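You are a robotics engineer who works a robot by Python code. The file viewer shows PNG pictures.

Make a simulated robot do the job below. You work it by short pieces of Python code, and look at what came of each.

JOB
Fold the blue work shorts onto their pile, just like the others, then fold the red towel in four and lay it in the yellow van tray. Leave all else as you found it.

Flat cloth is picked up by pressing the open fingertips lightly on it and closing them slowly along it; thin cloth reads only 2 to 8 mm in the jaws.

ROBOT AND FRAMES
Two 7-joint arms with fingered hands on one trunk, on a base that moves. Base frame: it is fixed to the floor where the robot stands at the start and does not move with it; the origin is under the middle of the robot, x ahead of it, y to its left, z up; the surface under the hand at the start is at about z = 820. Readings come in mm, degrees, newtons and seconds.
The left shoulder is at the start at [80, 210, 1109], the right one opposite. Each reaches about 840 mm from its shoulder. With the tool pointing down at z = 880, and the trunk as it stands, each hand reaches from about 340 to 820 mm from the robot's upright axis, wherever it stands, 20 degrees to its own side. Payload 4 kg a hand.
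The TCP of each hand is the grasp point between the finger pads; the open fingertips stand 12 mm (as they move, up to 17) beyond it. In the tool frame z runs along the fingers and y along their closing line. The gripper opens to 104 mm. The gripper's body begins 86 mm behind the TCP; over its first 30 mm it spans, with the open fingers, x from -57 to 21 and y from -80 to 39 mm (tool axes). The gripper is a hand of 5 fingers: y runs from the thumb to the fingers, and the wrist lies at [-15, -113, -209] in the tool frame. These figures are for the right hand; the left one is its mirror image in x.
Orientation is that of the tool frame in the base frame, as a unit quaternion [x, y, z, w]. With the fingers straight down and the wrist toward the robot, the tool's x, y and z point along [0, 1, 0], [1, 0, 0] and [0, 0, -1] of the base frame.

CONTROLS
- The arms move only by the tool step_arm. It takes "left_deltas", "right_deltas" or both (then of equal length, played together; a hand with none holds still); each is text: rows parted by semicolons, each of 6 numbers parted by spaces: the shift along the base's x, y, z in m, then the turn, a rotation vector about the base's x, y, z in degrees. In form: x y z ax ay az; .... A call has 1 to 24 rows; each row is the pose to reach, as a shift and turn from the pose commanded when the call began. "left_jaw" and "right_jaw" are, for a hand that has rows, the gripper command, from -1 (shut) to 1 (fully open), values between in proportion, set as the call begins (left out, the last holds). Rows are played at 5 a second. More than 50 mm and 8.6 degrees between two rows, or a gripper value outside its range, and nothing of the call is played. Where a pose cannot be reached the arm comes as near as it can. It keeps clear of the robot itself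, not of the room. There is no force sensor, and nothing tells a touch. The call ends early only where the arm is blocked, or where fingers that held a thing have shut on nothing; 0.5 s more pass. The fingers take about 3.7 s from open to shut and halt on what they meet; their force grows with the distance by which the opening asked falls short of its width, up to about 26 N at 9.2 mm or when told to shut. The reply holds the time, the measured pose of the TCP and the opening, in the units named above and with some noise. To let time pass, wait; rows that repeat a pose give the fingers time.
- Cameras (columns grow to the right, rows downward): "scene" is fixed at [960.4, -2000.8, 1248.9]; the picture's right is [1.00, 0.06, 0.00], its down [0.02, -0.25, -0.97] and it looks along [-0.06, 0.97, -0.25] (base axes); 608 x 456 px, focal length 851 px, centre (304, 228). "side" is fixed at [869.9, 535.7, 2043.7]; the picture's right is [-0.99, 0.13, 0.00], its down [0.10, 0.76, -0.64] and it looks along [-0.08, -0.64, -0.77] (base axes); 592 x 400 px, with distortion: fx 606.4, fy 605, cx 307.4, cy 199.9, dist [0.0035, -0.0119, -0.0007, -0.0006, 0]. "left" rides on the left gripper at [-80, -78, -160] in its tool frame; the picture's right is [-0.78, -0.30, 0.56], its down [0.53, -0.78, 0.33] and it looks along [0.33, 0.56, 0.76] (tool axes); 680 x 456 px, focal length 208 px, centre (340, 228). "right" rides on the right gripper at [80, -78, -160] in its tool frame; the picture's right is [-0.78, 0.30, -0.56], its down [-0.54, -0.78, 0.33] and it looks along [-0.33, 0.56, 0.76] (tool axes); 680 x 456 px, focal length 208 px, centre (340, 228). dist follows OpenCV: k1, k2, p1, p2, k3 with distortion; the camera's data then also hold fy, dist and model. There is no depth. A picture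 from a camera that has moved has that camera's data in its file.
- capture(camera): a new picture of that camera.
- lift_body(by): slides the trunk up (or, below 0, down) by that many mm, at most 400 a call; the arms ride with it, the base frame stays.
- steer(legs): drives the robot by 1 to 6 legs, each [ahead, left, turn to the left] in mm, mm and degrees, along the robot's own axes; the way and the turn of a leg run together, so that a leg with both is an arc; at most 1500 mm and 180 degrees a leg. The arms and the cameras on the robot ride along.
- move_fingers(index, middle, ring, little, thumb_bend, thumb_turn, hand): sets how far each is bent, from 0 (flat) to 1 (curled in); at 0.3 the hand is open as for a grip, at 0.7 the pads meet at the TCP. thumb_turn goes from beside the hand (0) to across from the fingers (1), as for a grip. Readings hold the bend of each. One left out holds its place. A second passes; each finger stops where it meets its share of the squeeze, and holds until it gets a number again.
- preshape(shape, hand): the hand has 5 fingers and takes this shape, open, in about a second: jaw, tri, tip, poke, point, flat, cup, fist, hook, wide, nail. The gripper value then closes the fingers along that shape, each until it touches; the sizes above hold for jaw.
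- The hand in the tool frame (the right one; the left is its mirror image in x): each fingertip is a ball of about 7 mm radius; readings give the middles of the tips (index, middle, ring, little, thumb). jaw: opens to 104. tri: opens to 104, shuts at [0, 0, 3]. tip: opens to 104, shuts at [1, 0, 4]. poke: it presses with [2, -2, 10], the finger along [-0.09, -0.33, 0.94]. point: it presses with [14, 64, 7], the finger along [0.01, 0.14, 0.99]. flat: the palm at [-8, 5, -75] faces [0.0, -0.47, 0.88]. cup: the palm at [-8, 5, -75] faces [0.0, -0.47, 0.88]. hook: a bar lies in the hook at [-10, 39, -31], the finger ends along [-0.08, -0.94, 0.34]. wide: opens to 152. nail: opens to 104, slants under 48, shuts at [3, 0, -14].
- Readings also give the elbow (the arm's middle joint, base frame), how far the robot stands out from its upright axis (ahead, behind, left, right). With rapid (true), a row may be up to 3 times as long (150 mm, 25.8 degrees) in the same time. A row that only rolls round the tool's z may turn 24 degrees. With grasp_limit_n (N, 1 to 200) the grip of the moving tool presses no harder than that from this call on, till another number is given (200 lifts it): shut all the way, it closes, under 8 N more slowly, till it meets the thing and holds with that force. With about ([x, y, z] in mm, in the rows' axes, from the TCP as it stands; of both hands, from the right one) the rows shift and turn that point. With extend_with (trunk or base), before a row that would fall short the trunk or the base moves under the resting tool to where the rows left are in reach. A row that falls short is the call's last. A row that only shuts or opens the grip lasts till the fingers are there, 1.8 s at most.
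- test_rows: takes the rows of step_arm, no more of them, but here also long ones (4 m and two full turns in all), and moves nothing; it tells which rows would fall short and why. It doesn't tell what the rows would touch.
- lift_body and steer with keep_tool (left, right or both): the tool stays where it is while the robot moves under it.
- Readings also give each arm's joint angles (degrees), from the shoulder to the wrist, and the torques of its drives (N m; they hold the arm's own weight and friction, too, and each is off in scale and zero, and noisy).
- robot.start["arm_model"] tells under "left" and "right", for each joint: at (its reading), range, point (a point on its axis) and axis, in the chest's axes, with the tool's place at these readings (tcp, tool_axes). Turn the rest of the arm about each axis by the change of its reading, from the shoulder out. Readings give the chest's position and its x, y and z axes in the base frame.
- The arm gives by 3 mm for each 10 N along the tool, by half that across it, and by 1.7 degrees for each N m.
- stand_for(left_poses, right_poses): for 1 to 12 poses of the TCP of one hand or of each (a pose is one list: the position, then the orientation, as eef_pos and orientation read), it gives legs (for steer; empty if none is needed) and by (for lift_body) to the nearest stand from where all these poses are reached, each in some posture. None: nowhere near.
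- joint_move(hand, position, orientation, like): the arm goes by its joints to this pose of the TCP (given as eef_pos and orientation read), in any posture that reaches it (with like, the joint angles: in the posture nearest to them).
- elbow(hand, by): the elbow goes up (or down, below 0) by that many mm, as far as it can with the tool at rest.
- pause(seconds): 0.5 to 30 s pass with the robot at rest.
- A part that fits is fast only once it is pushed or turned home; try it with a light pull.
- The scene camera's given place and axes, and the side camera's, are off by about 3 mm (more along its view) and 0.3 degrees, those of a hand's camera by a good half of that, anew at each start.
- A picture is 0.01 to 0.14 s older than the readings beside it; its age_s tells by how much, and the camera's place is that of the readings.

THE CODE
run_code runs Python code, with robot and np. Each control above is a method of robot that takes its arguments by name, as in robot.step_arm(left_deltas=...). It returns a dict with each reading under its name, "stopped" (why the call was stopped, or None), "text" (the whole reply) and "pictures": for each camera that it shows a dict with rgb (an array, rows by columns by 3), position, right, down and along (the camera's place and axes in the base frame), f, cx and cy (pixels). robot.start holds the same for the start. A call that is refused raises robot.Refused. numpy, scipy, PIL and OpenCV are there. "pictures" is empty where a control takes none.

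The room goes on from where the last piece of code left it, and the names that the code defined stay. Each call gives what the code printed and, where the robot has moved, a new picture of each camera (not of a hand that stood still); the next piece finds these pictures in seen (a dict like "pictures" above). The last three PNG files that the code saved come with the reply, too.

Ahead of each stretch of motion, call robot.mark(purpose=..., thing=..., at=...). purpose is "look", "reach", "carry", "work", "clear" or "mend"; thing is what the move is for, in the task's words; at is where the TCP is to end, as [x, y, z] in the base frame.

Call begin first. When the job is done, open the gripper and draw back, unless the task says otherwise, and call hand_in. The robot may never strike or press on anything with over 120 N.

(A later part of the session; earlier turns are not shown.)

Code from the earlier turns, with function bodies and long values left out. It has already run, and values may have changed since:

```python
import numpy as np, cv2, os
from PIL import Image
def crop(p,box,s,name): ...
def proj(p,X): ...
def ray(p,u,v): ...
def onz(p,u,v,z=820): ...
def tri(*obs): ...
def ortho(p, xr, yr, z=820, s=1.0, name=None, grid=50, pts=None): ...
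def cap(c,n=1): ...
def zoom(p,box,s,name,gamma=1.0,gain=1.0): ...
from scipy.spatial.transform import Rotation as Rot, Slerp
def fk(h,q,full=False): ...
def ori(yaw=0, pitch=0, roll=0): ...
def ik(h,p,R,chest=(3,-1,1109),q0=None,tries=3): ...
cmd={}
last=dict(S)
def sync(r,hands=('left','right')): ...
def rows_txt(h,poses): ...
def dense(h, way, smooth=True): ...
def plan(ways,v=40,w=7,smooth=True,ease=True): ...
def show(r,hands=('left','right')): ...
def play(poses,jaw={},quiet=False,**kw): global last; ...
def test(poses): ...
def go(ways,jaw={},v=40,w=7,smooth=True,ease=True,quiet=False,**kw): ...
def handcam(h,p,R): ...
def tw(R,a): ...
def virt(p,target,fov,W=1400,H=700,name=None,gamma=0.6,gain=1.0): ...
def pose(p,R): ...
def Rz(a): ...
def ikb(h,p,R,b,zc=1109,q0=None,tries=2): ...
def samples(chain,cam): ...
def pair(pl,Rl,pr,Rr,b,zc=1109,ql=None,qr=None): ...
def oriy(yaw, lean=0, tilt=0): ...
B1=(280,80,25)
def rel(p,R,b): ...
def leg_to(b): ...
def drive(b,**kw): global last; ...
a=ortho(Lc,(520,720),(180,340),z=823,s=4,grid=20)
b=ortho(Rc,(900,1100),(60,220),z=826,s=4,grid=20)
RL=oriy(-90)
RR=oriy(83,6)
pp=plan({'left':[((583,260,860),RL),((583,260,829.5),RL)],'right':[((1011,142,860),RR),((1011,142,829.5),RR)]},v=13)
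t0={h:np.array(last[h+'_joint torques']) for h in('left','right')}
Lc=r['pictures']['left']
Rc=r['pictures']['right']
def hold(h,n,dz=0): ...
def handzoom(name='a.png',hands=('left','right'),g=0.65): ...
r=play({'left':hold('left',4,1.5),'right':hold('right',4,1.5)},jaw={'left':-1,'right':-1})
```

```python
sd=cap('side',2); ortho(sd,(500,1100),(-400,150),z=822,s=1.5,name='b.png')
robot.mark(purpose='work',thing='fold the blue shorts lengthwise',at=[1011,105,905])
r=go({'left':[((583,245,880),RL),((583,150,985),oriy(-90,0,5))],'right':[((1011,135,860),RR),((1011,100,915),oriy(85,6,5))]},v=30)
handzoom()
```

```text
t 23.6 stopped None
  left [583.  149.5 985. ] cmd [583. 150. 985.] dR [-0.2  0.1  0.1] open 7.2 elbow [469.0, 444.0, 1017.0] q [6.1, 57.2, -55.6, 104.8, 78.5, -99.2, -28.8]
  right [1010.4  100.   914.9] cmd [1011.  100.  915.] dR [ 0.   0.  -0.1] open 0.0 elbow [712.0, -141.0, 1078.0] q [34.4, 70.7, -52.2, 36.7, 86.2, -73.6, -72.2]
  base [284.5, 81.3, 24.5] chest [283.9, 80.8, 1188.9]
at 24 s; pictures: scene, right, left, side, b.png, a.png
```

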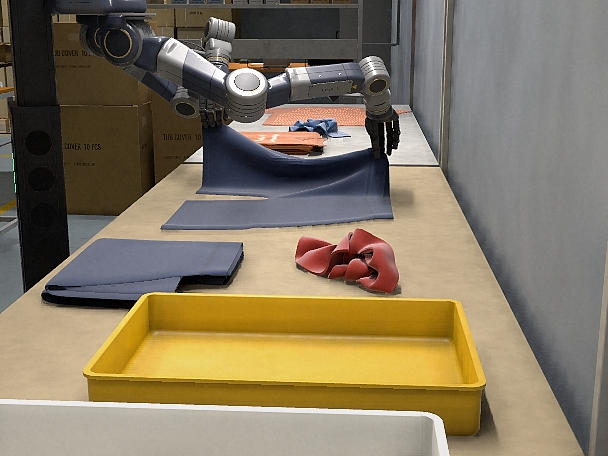

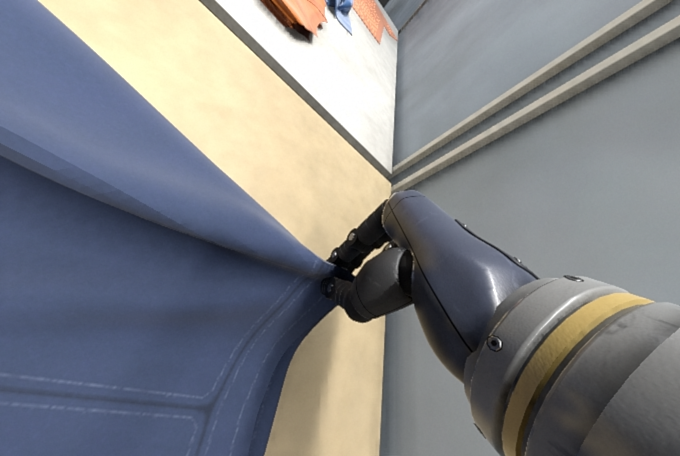

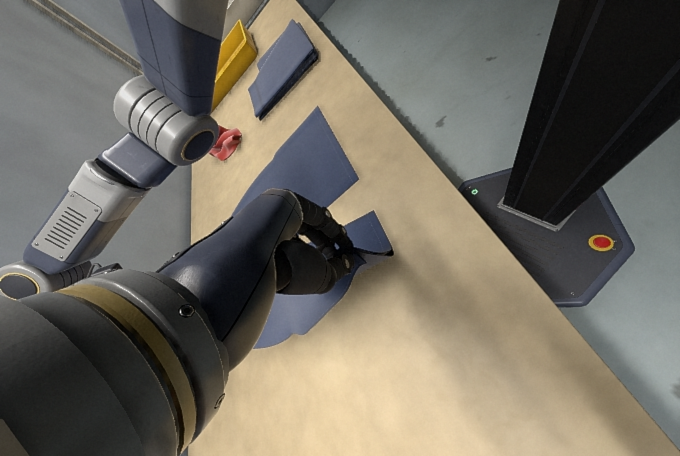

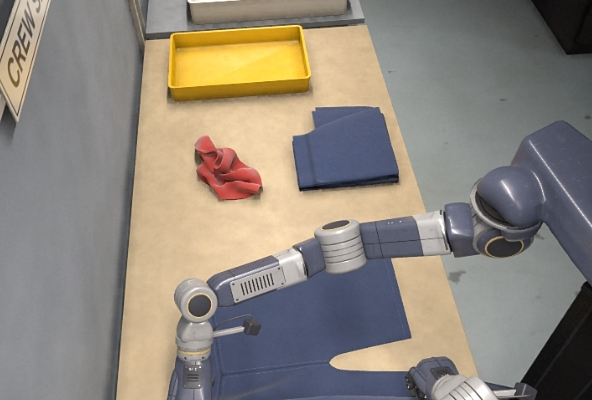

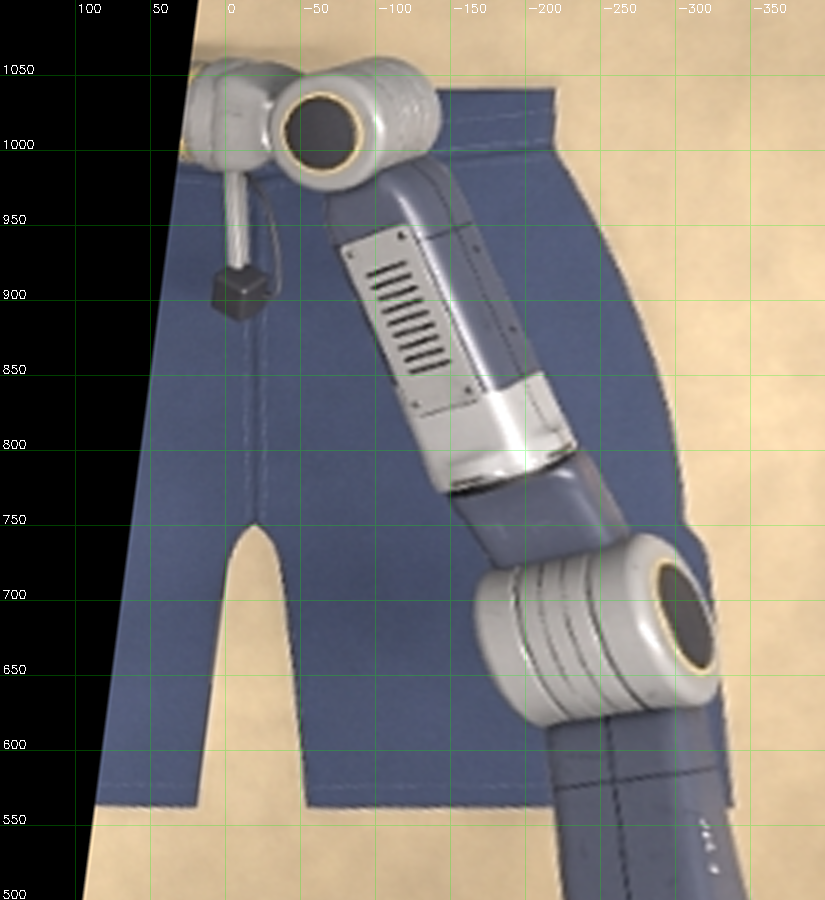

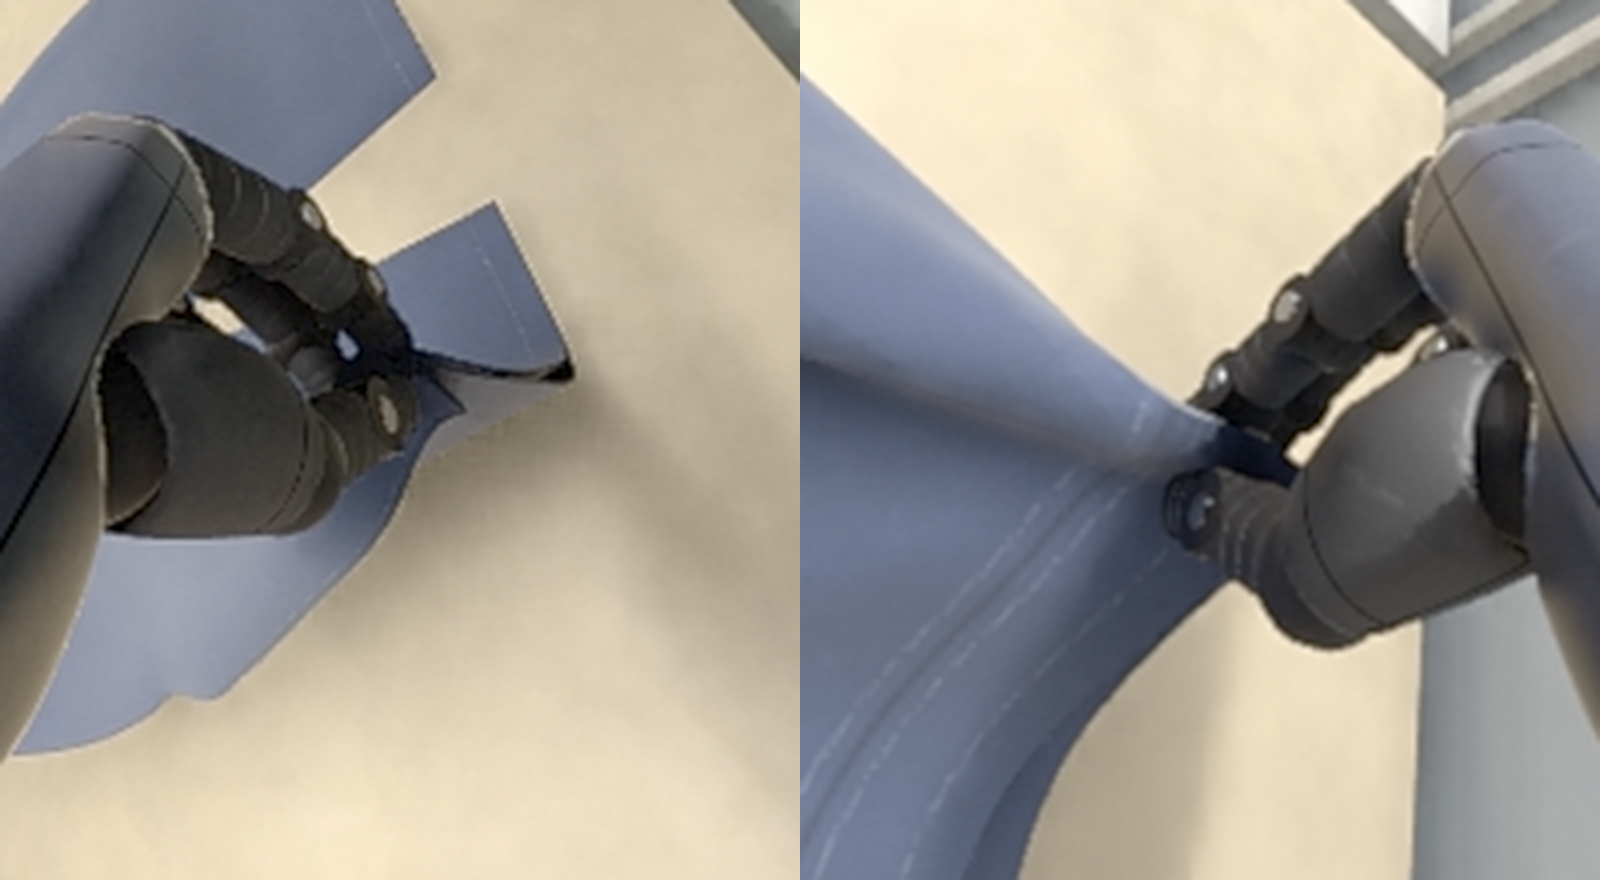

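```python
sc=cap('scene',3); zoom(sc,(150,100,420,240),6,'a.png',0.7)
Rc=cap('right',2); virt(Rc,(800,170,880),110,name='b.png',gamma=0.7)
print(last['right_fingertips'],last['left_fingertips'])
```

```text
[[6.2, -2.0, 3.6], [-9.8, -0.4, 2.8], [-26.6, -1.4, 0.6], [-42.7, 1.4, -12.0], [0.3, -18.0, 2.5]] [[-6.7, 19.4, 4.5], [9.2, 13.9, 3.7], [27.1, 12.1, 0.7], [43.6, 13.7, -11.8], [-2.1, 3.2, 0.9]]
at 24 s; pictures: a.png, b.png
```

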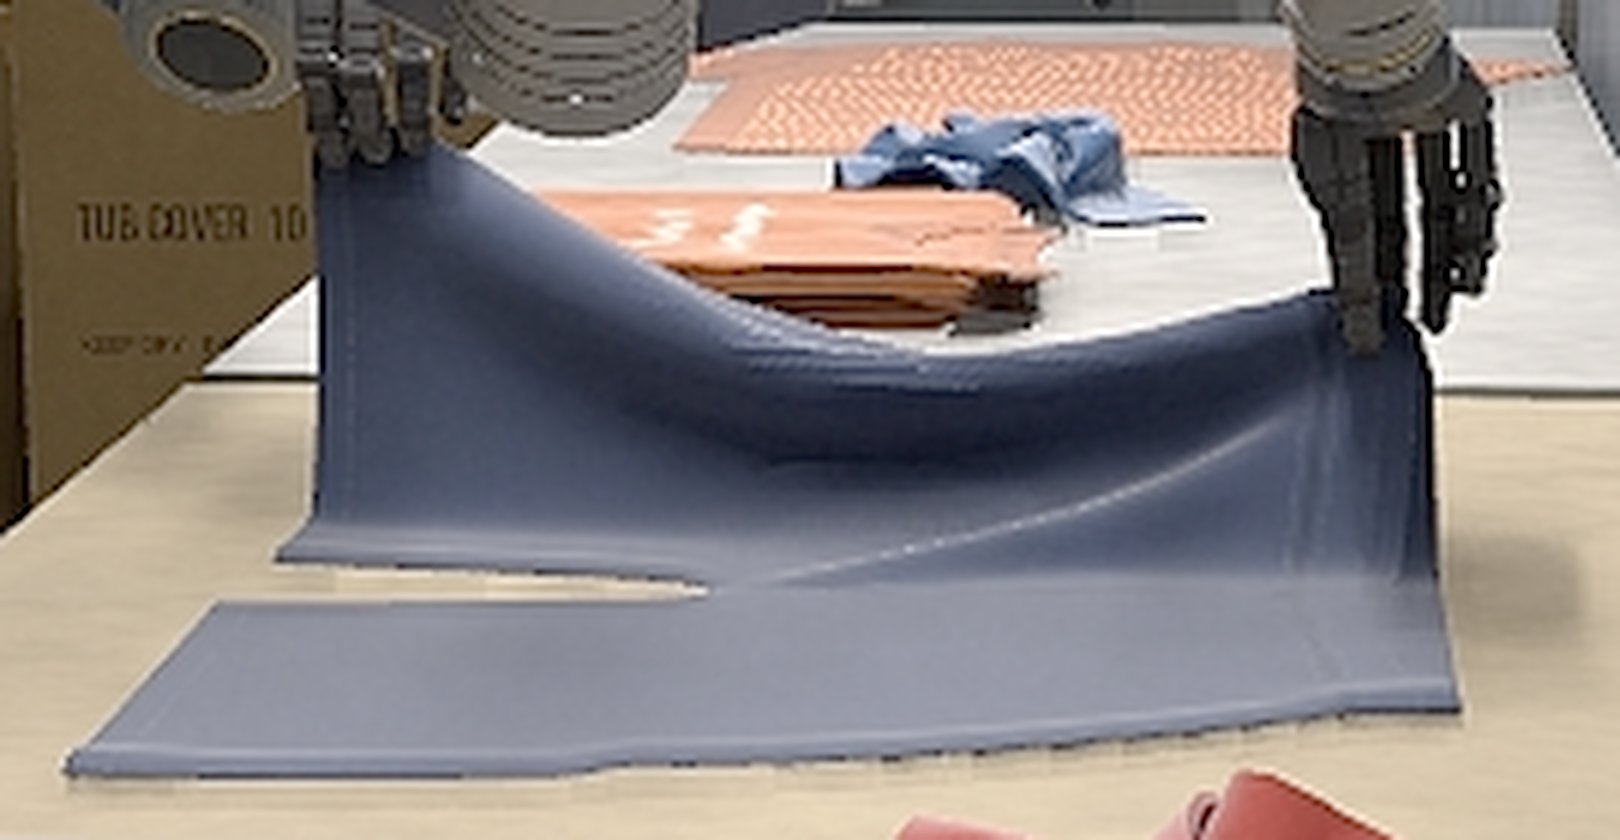

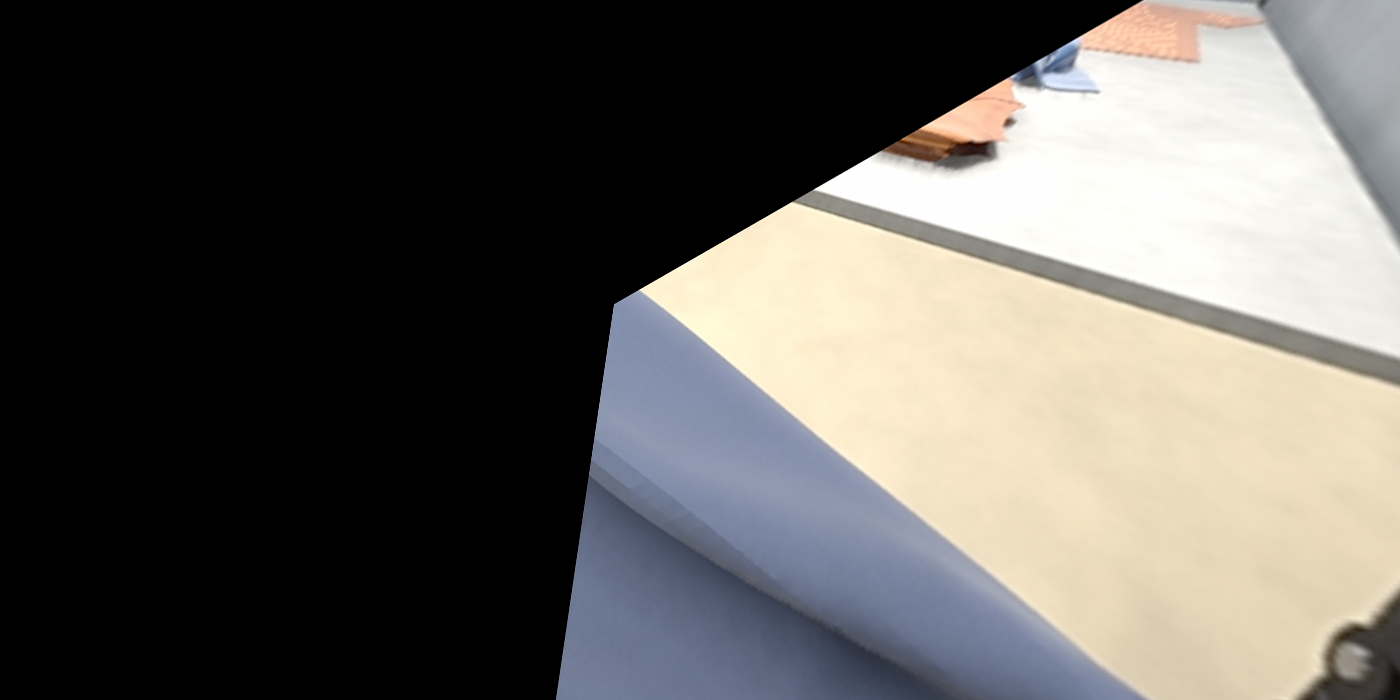

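```python
B2=(314,-336,39.5)
ql,qr=last['left_joint angles'],last['right_joint angles']
pair((583,-285,838),oriy(-90,0,45),(1011,-185,838),oriy(92,4,30),B2,1189,ql,qr)
pair((583,-285,838),oriy(-85,0,35),(1011,-185,838),oriy(92,4,25),B2,1189,ql,qr)
robot.mark(purpose='work',thing='fold the blue shorts lengthwise',at=[1011,-130,915])
r=drive(B2)
sc=cap('scene',2); zoom(sc,(130,100,420,240),5,'a.png',0.7)
sd=cap('side',2); ortho(sd,(500,1100),(-400,150),z=822,s=1.5,name='b.png')
```

```text
(314, -336, 39.5) eL 0.0 eR 0.0 gap 116 qL [ -32.   61.  -80.   78.   56. -100.  -23.] qR [ 46.  51. -40.  36.  99. -70. -95.] elbows [ 498.  -70. 1040.] [ 731. -483.  990.]
(314, -336, 39.5) eL 0.0 eR 0.0 gap 156 qL [-24.  57. -78.  86.  54. -95. -21.] qR [ 46.  52. -43.  39.  95. -68. -90.] elbows [ 477.  -37. 1023.] [ 736. -486.  996.]
leg [-196.7 -370.6   15. ]
t 27.4 stopped None
  left [ 585. -196.  985.] cmd [ 585. -196.  985.] dR [-0. -0. -0.] open 7.0 elbow [399.0, 60.0, 1017.0] q [6.0, 57.2, -55.7, 104.8, 78.5, -99.2, -28.8]
  right [1010.9 -134.   915. ] cmd [1010.9 -134.   915. ] dR [ 0. -0.  0.] open 0.0 elbow [784.0, -443.0, 1078.0] q [34.5, 70.6, -52.2, 36.8, 86.2, -73.6, -72.2]
  base [310.8, -339.2, 39.5] chest [313.7, -339.4, 1188.8]
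at 28 s; pictures: scene, right, left, side, a.png, b.png
```

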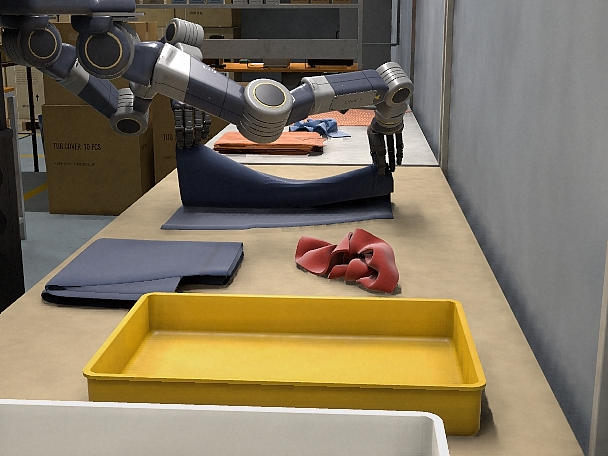

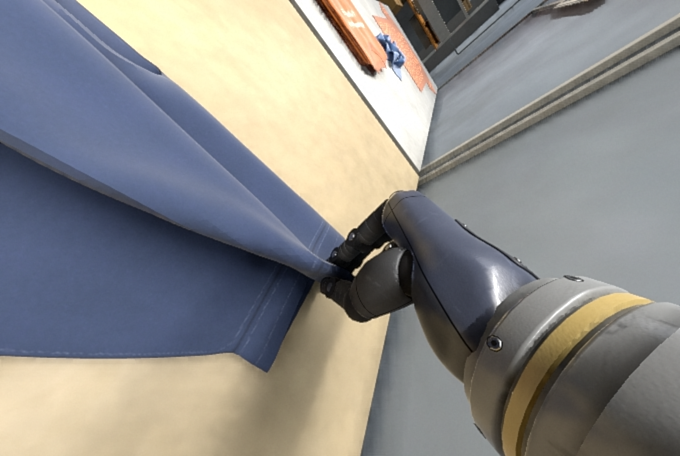

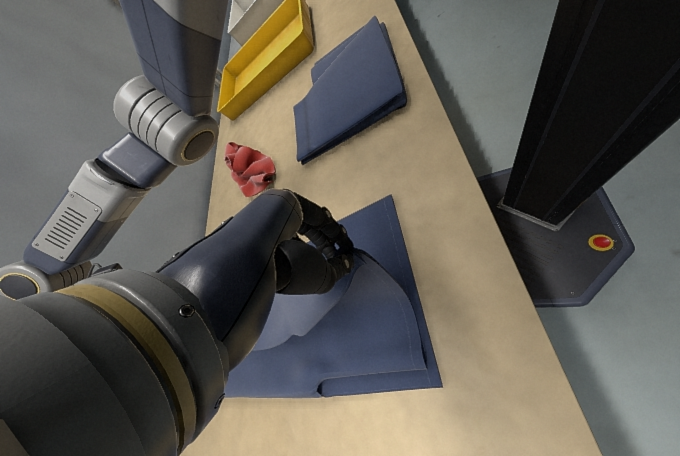

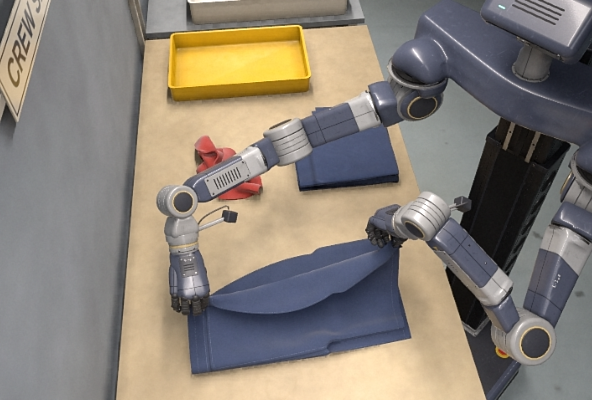

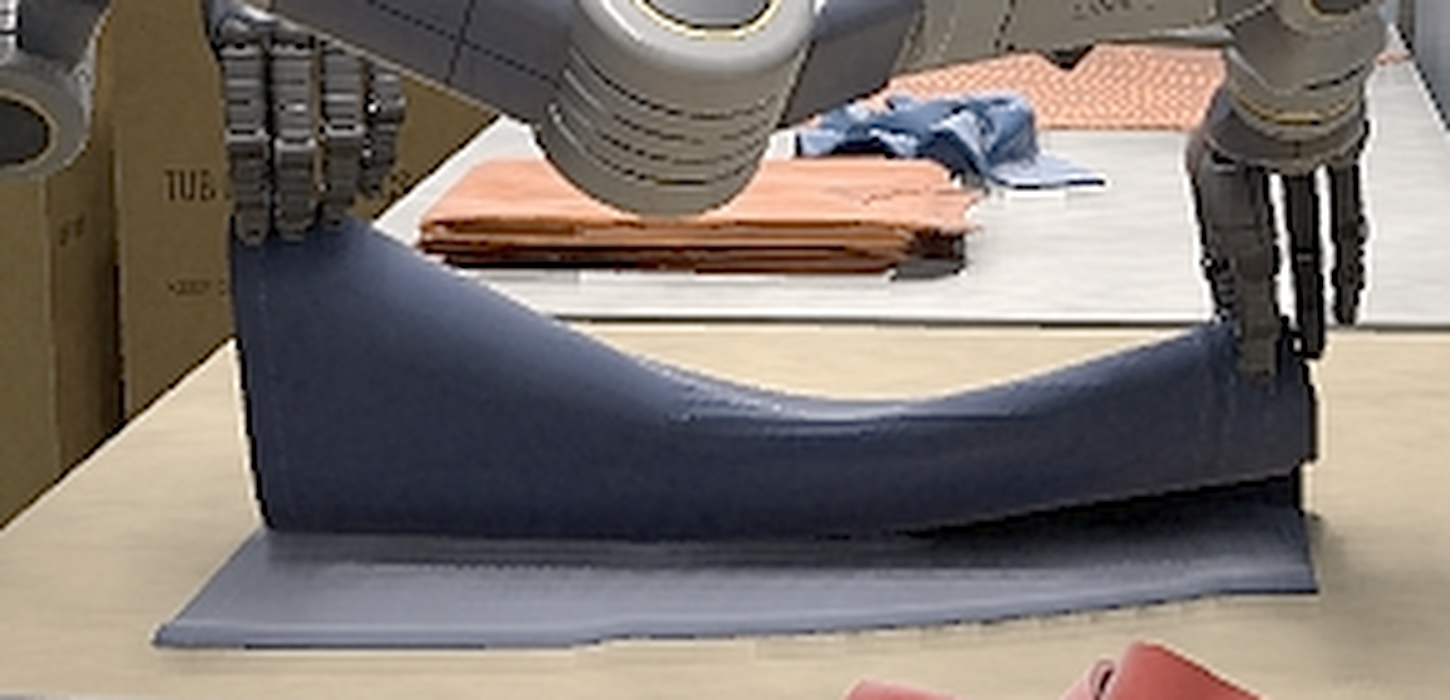

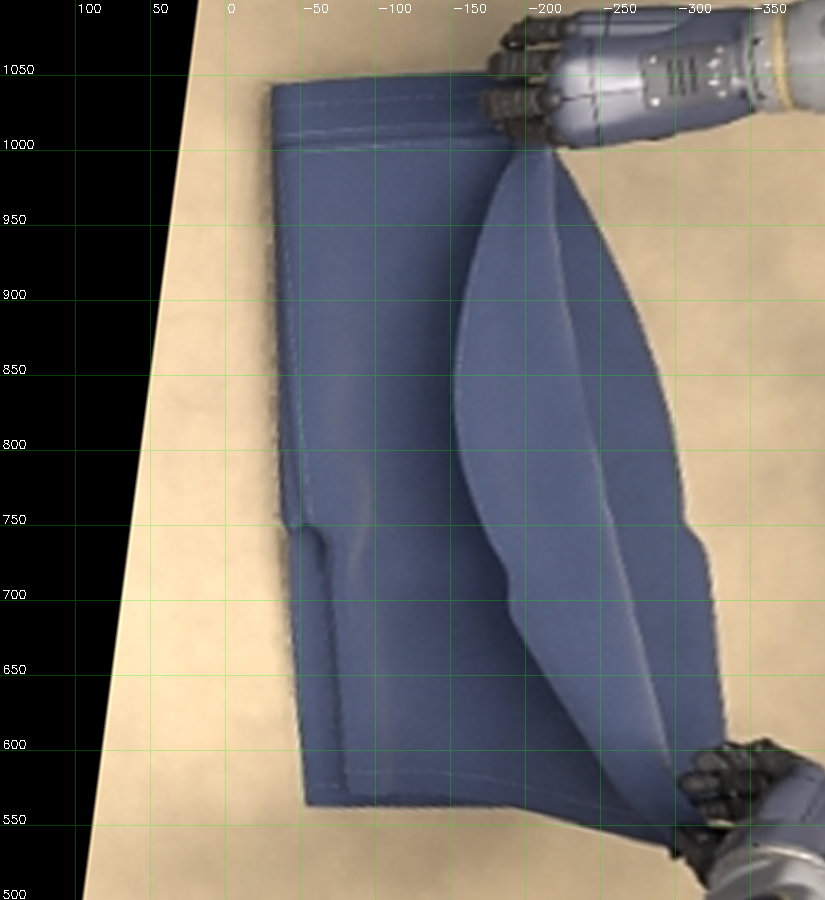

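```python
robot.mark(purpose='work',thing='fold the blue shorts lengthwise',at=[1011,-180,849])
pp=plan({'left':[((583,-228,915),oriy(-84,0,22)),((580,-292,853),oriy(-87,0,42))],'right':[((1011,-150,882),oriy(96,5,18)),((1011,-180,849),oriy(92,4,28))]},v=20,w=5)
test(pp)
r=play(pp)
sc=cap('scene',2); zoom(sc,(130,100,420,240),5,'a.png',0.7)
sd=cap('side',2); ortho(sd,(500,1100),(-400,150),z=826,s=1.5,name='b.png')
```

```text
every row is in reach
left fingertips at the last pose, as now bent (base frame): [[574.0, -303.0, 837.0], [590.0, -299.0, 842.0], [607.0, -299.0, 845.0], [623.0, -308.0, 854.0], [578.0, -293.0, 850.0]]
right fingertips at the last pose, as now bent (base frame): [[1005.0, -180.0, 845.0], [1021.0, -179.0, 847.0], [1038.0, -180.0, 850.0], [1053.0, -183.0, 864.0], [1010.0, -194.0, 839.0]]
t 30.2 stopped None
  left [ 579.3 -291.4  852.9] cmd [ 580. -292.  853.] dR [ 0.1 -0.1  0. ] open 7.0 elbow [493.0, -64.0, 1043.0] q [-29.8, 61.6, -79.0, 82.8, 56.5, -100.2, -19.4]
  right [1010.7 -179.5  848.9] cmd [1011. -180.  849.] dR [ 0.1 -0.   0.2] open 0.0 elbow [732.0, -486.0, 995.0] q [44.7, 52.5, -40.5, 38.9, 96.5, -68.6, -91.2]
  base [310.8, -339.3, 39.6] chest [313.6, -339.7, 1189.3]
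at 30 s; pictures: scene, right, left, side, a.png, b.png
```

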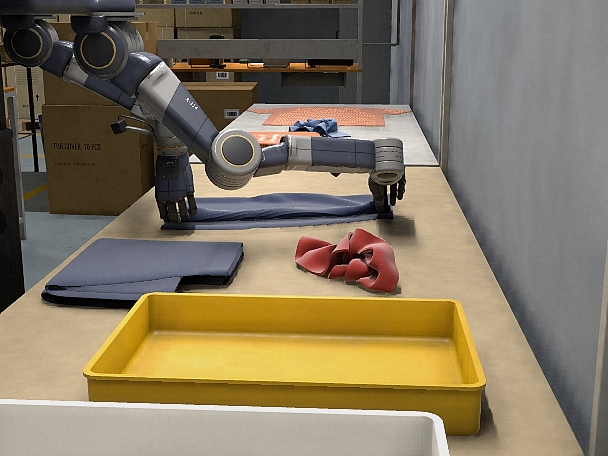

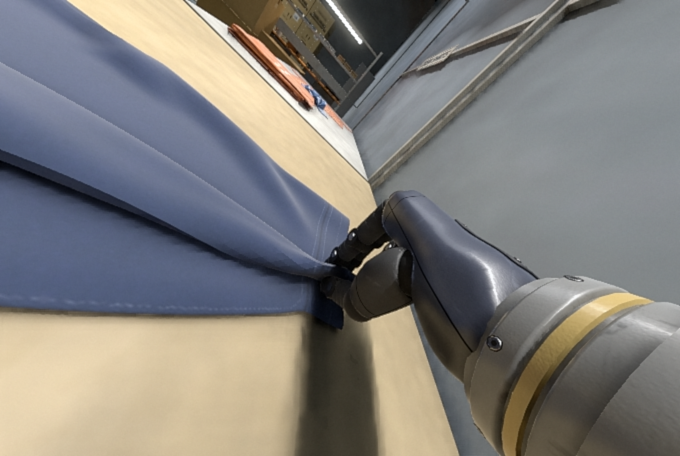

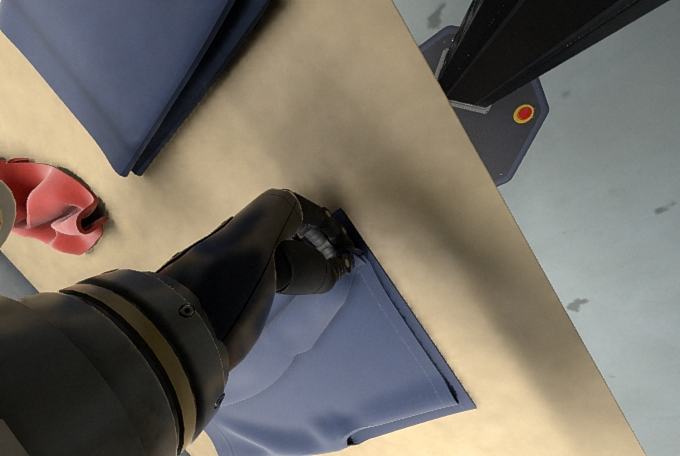

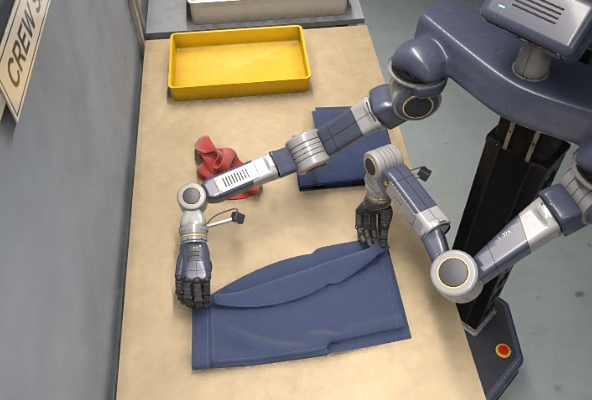

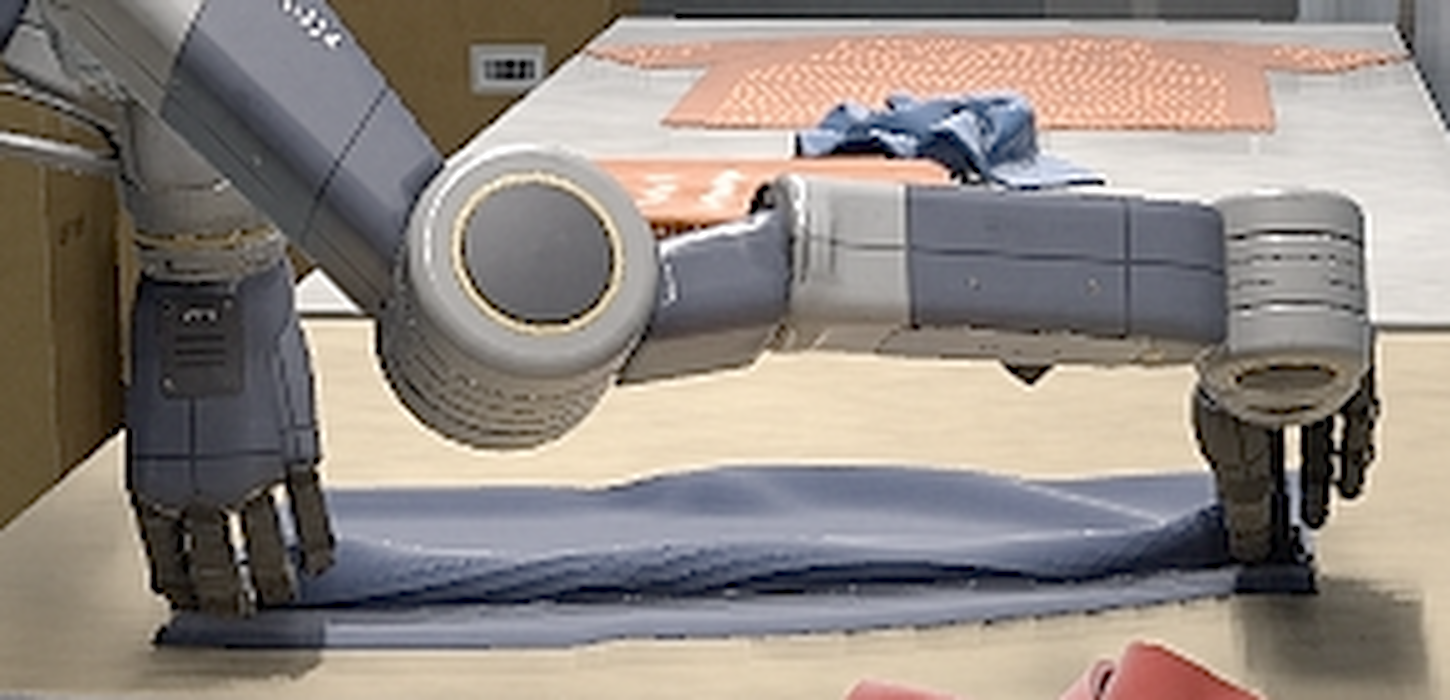

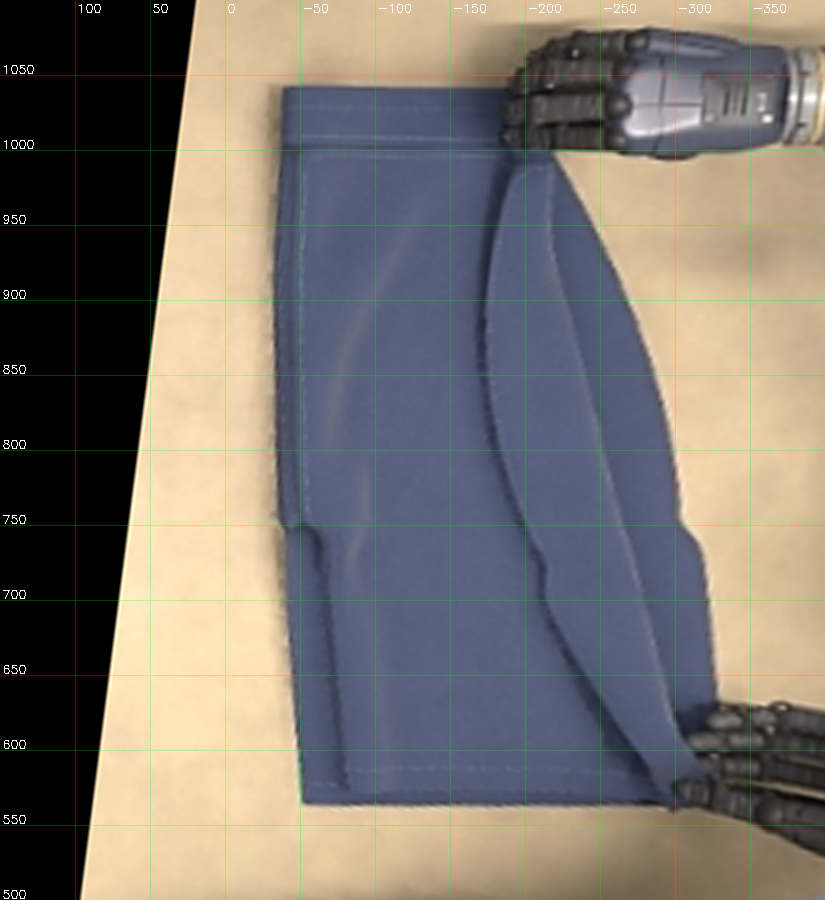

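```python
robot.mark(purpose='clear',thing='blue shorts',at=[1005,-215,905])
pp=plan({'left':[((580,-312,872),None),((580,-335,915),oriy(-80,0,30))],'right':[((1011,-194,868),None),((1000,-220,910),oriy(85,4,20))]},v=20,w=5)
pp={h:hold(h,5,1)+pp[h] for h in pp}
r=play(pp,jaw={'left':-0.25,'right':-0.25})
sc=cap('scene',2); zoom(sc,(130,100,420,240),5,'a.png',0.7)
sd=cap('side',2); ortho(sd,(500,1100),(-400,150),z=826,s=1.5,name='b.png')
```

```text
t 33.0 stopped None
  left [ 580.1 -334.   915.1] cmd [ 580. -335.  915.] dR [ 0.1 -0.  -0. ] open 39.8 elbow [499.0, -67.0, 1052.0] q [-30.5, 64.0, -69.5, 89.7, 58.6, -100.1, -11.2]
  right [ 999.8 -220.1  909.4] cmd [1000. -220.  910.] dR [-0.3  0.2  0. ] open 40.0 elbow [726.0, -530.0, 1001.0] q [55.4, 53.8, -47.2, 59.9, 86.3, -70.4, -65.3]
  base [310.8, -339.3, 39.6] chest [313.7, -340.0, 1189.4]
at 33 s; pictures: scene, right, left, side, a.png, b.png
```

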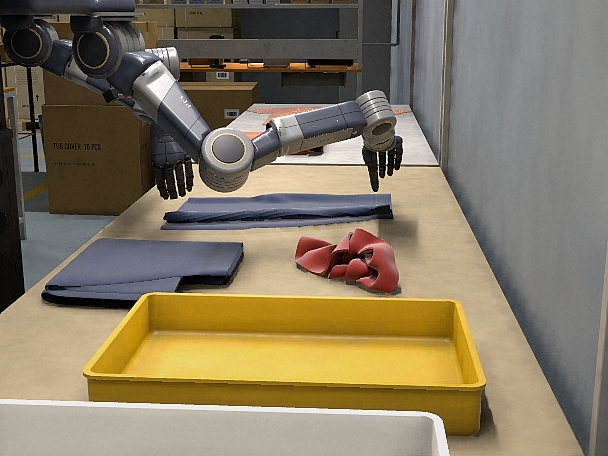

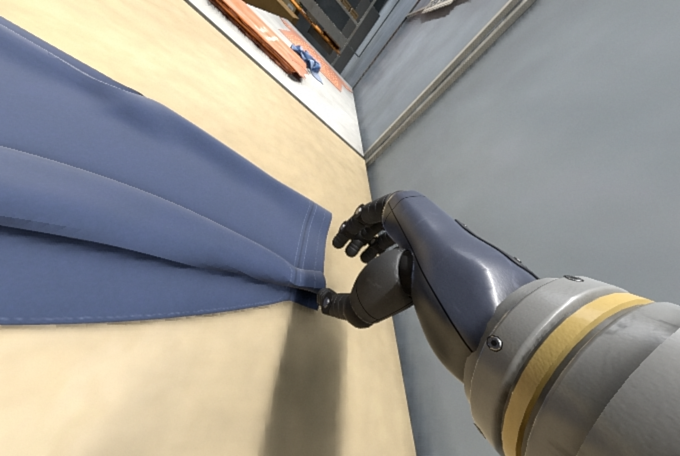

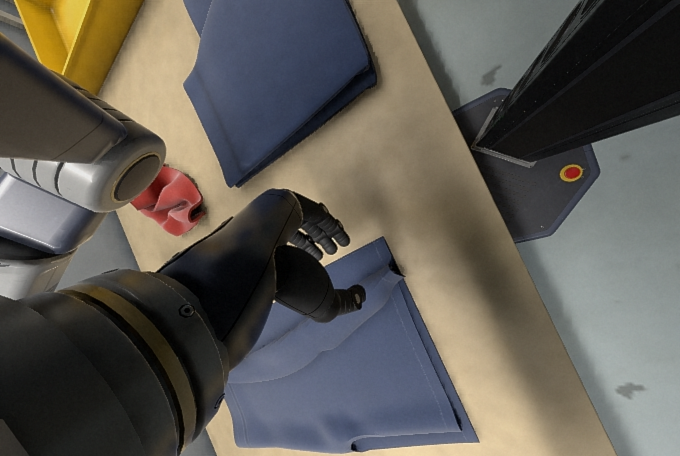

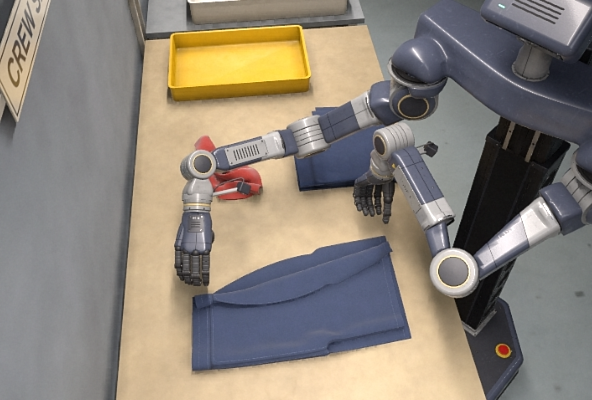

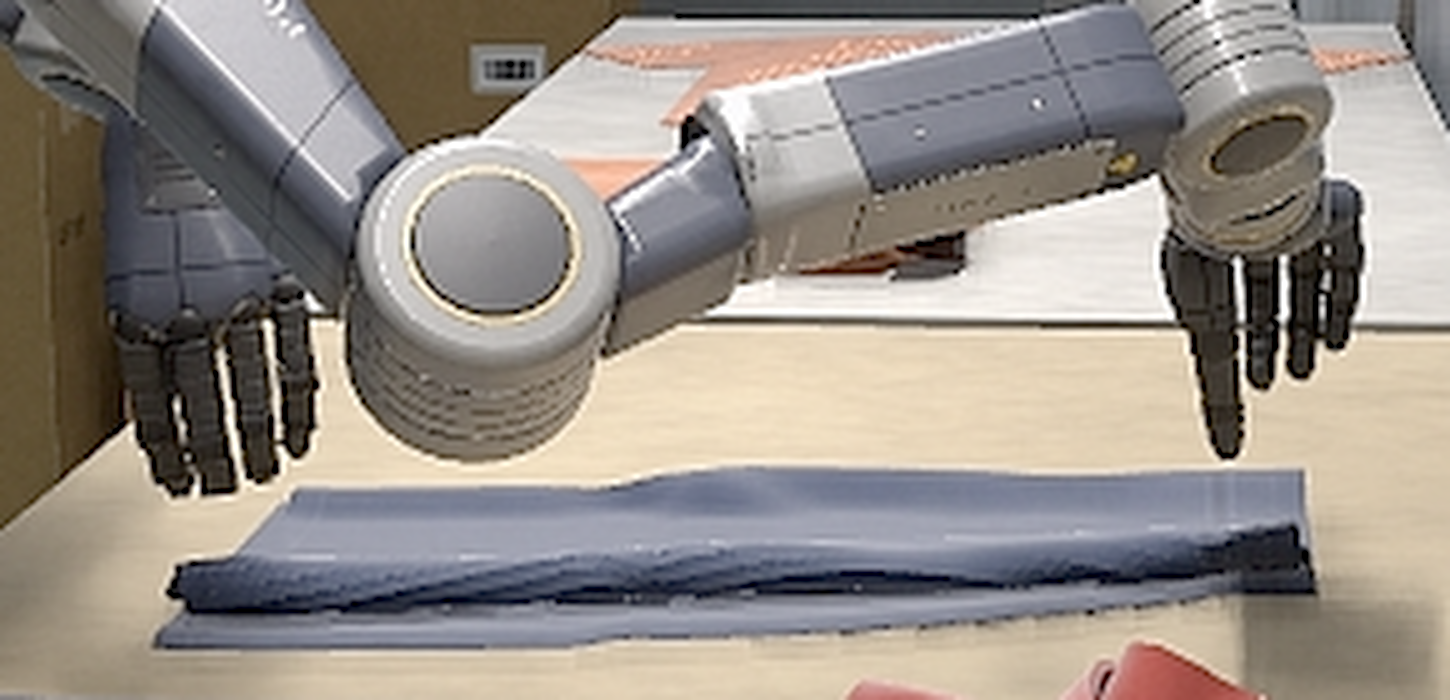

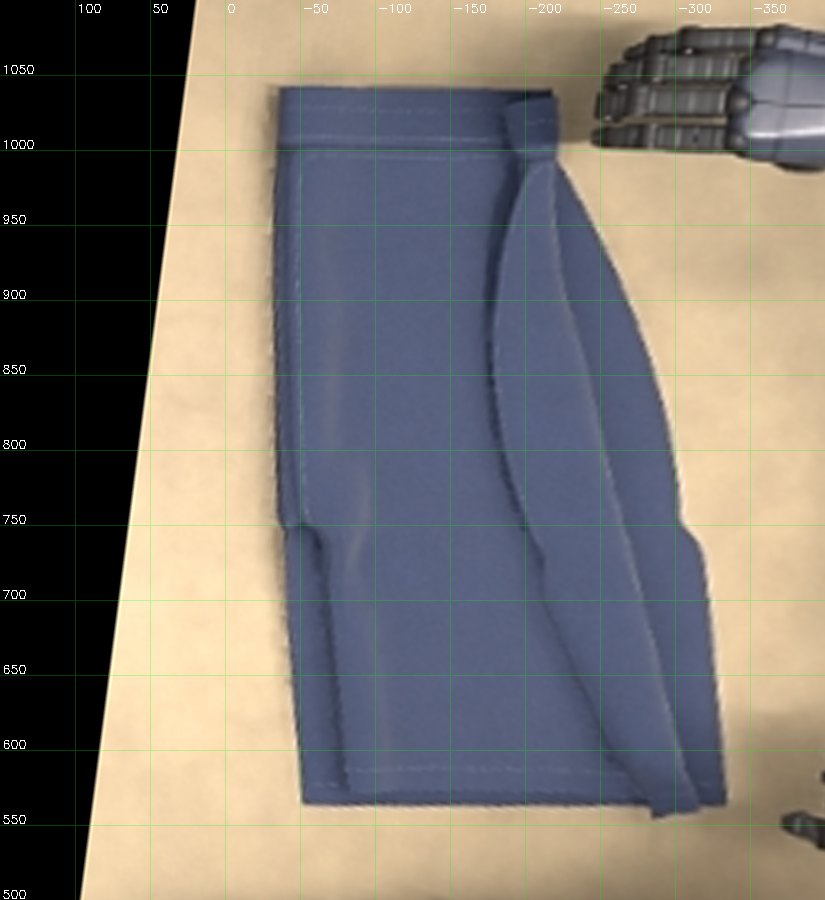

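```python
def tips(h,r=None):
    r=r or last
    return np.array(r[h+'_eef_pos'])+np.array(r[h+'_fingertips'])@Rot.from_quat(r[h+'_orientation']).as_matrix().T
Rc=cap('right',3);Lc=cap('left',3);sc=cap('scene',4);sd=cap('side',3)
im=zoom(sc,(140,150,420,240),6,None,0.7)
for h in('left','right'):
    for u,v in proj(sc,tips(h)): cv2.circle(im,(int((u-140)*6),int((v-150)*6)),5,(255,0,0),1)
for X in [(563,-337,821),(1038,-216,821)]:
    u,v=proj(sc,X)[0]; cv2.circle(im,(int((u-140)*6),int((v-150)*6)),5,(0,255,0),1)
Image.fromarray(im).save('a.png')
ims=[ortho(c,(530,1070),(-370,0),z=835,s=1.45,grid=50) for c in (sd,Rc,Lc)]
Image.fromarray(np.clip(255*(np.hstack(ims)/255.)**0.7,0,255).astype(np.uint8)).save('b.png')
```

```text
at 33 s; pictures: a.png, b.png
```

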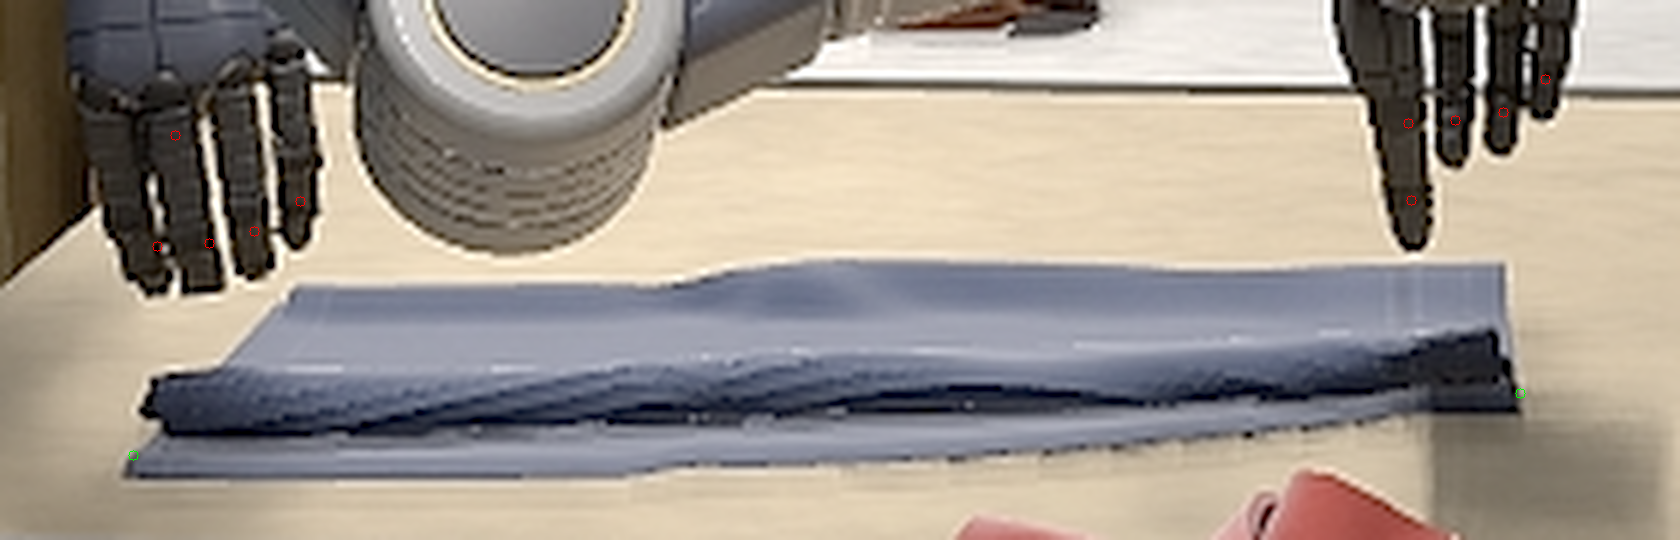

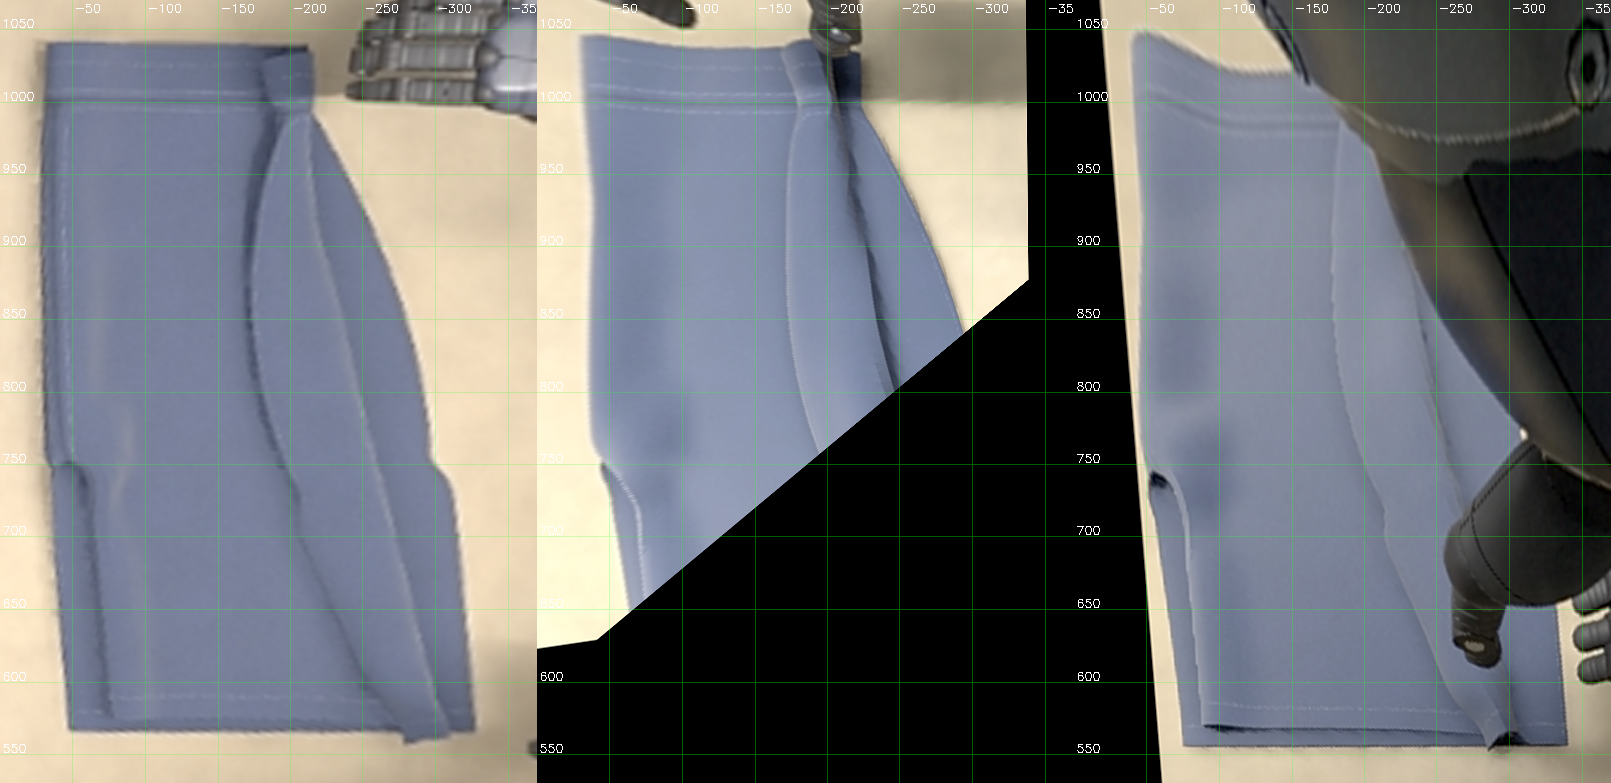

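```python
_cap=cap
def cap(c,n=1):
    p=_cap(c,n)
    if c=='scene': p['cx']=303.3; p['cy']=231.5
    return p
Rs=oriy(85,0,-28)
tipoff=Rs@np.array([-2,42,4.3])   # between index and middle at about 70 mm opening
def tcp_for(t): return np.array(t,float)-tipoff
w1={'right':[(tcp_for((860,-150,885)),oriy(85,0,-15)),(tcp_for((815,-150,836)),Rs)],'left':[((590,-200,950),oriy(-50,0,10)),((610,-60,950),oriy(-10,0,0))]}
b=last['robot x, y, heading']
pair((610,-60,950),oriy(-10),tcp_for((815,-150,836)),Rs,b,1189,last['left_joint angles'],last['right_joint angles'])
pair((610,-60,950),oriy(-10),tcp_for((815,-320,836)),Rs,b,1189,last['left_joint angles'],last['right_joint angles'])
pp=plan(w1,v=35); test(pp)
```

```text
[310.8, -339.3, 39.6] eL 0.0 eR 0.0 gap 176 qL [ 21.  35. -49. 116.  37. -98.   0.] qR [ 40.  56. -70.  85.  52. -94. -12.] elbows [305.  22. 936.] [ 750. -469. 1015.]
[310.8, -339.3, 39.6] eL 0.0 eR 0.0 gap 307 qL [ 21.  35. -49. 116.  37. -98.   0.] qR [  77.   49.  -78.  105.   53. -100.  -29.] elbows [305.  22. 936.] [ 673. -599.  989.]
every row is in reach
left fingertips at the last pose, as now bent (base frame): [[635.0, -70.0, 946.0], [638.0, -53.0, 946.0], [641.0, -38.0, 949.0], [646.0, -22.0, 962.0], [582.0, -55.0, 947.0]]
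right fingertips at the last pose, as now bent (base frame): [[806.0, -163.0, 844.0], [822.0, -164.0, 844.0], [839.0, -163.0, 848.0], [855.0, -156.0, 858.0], [807.0, -210.0, 870.0]]
at 33 s; pictures: scene, side
```

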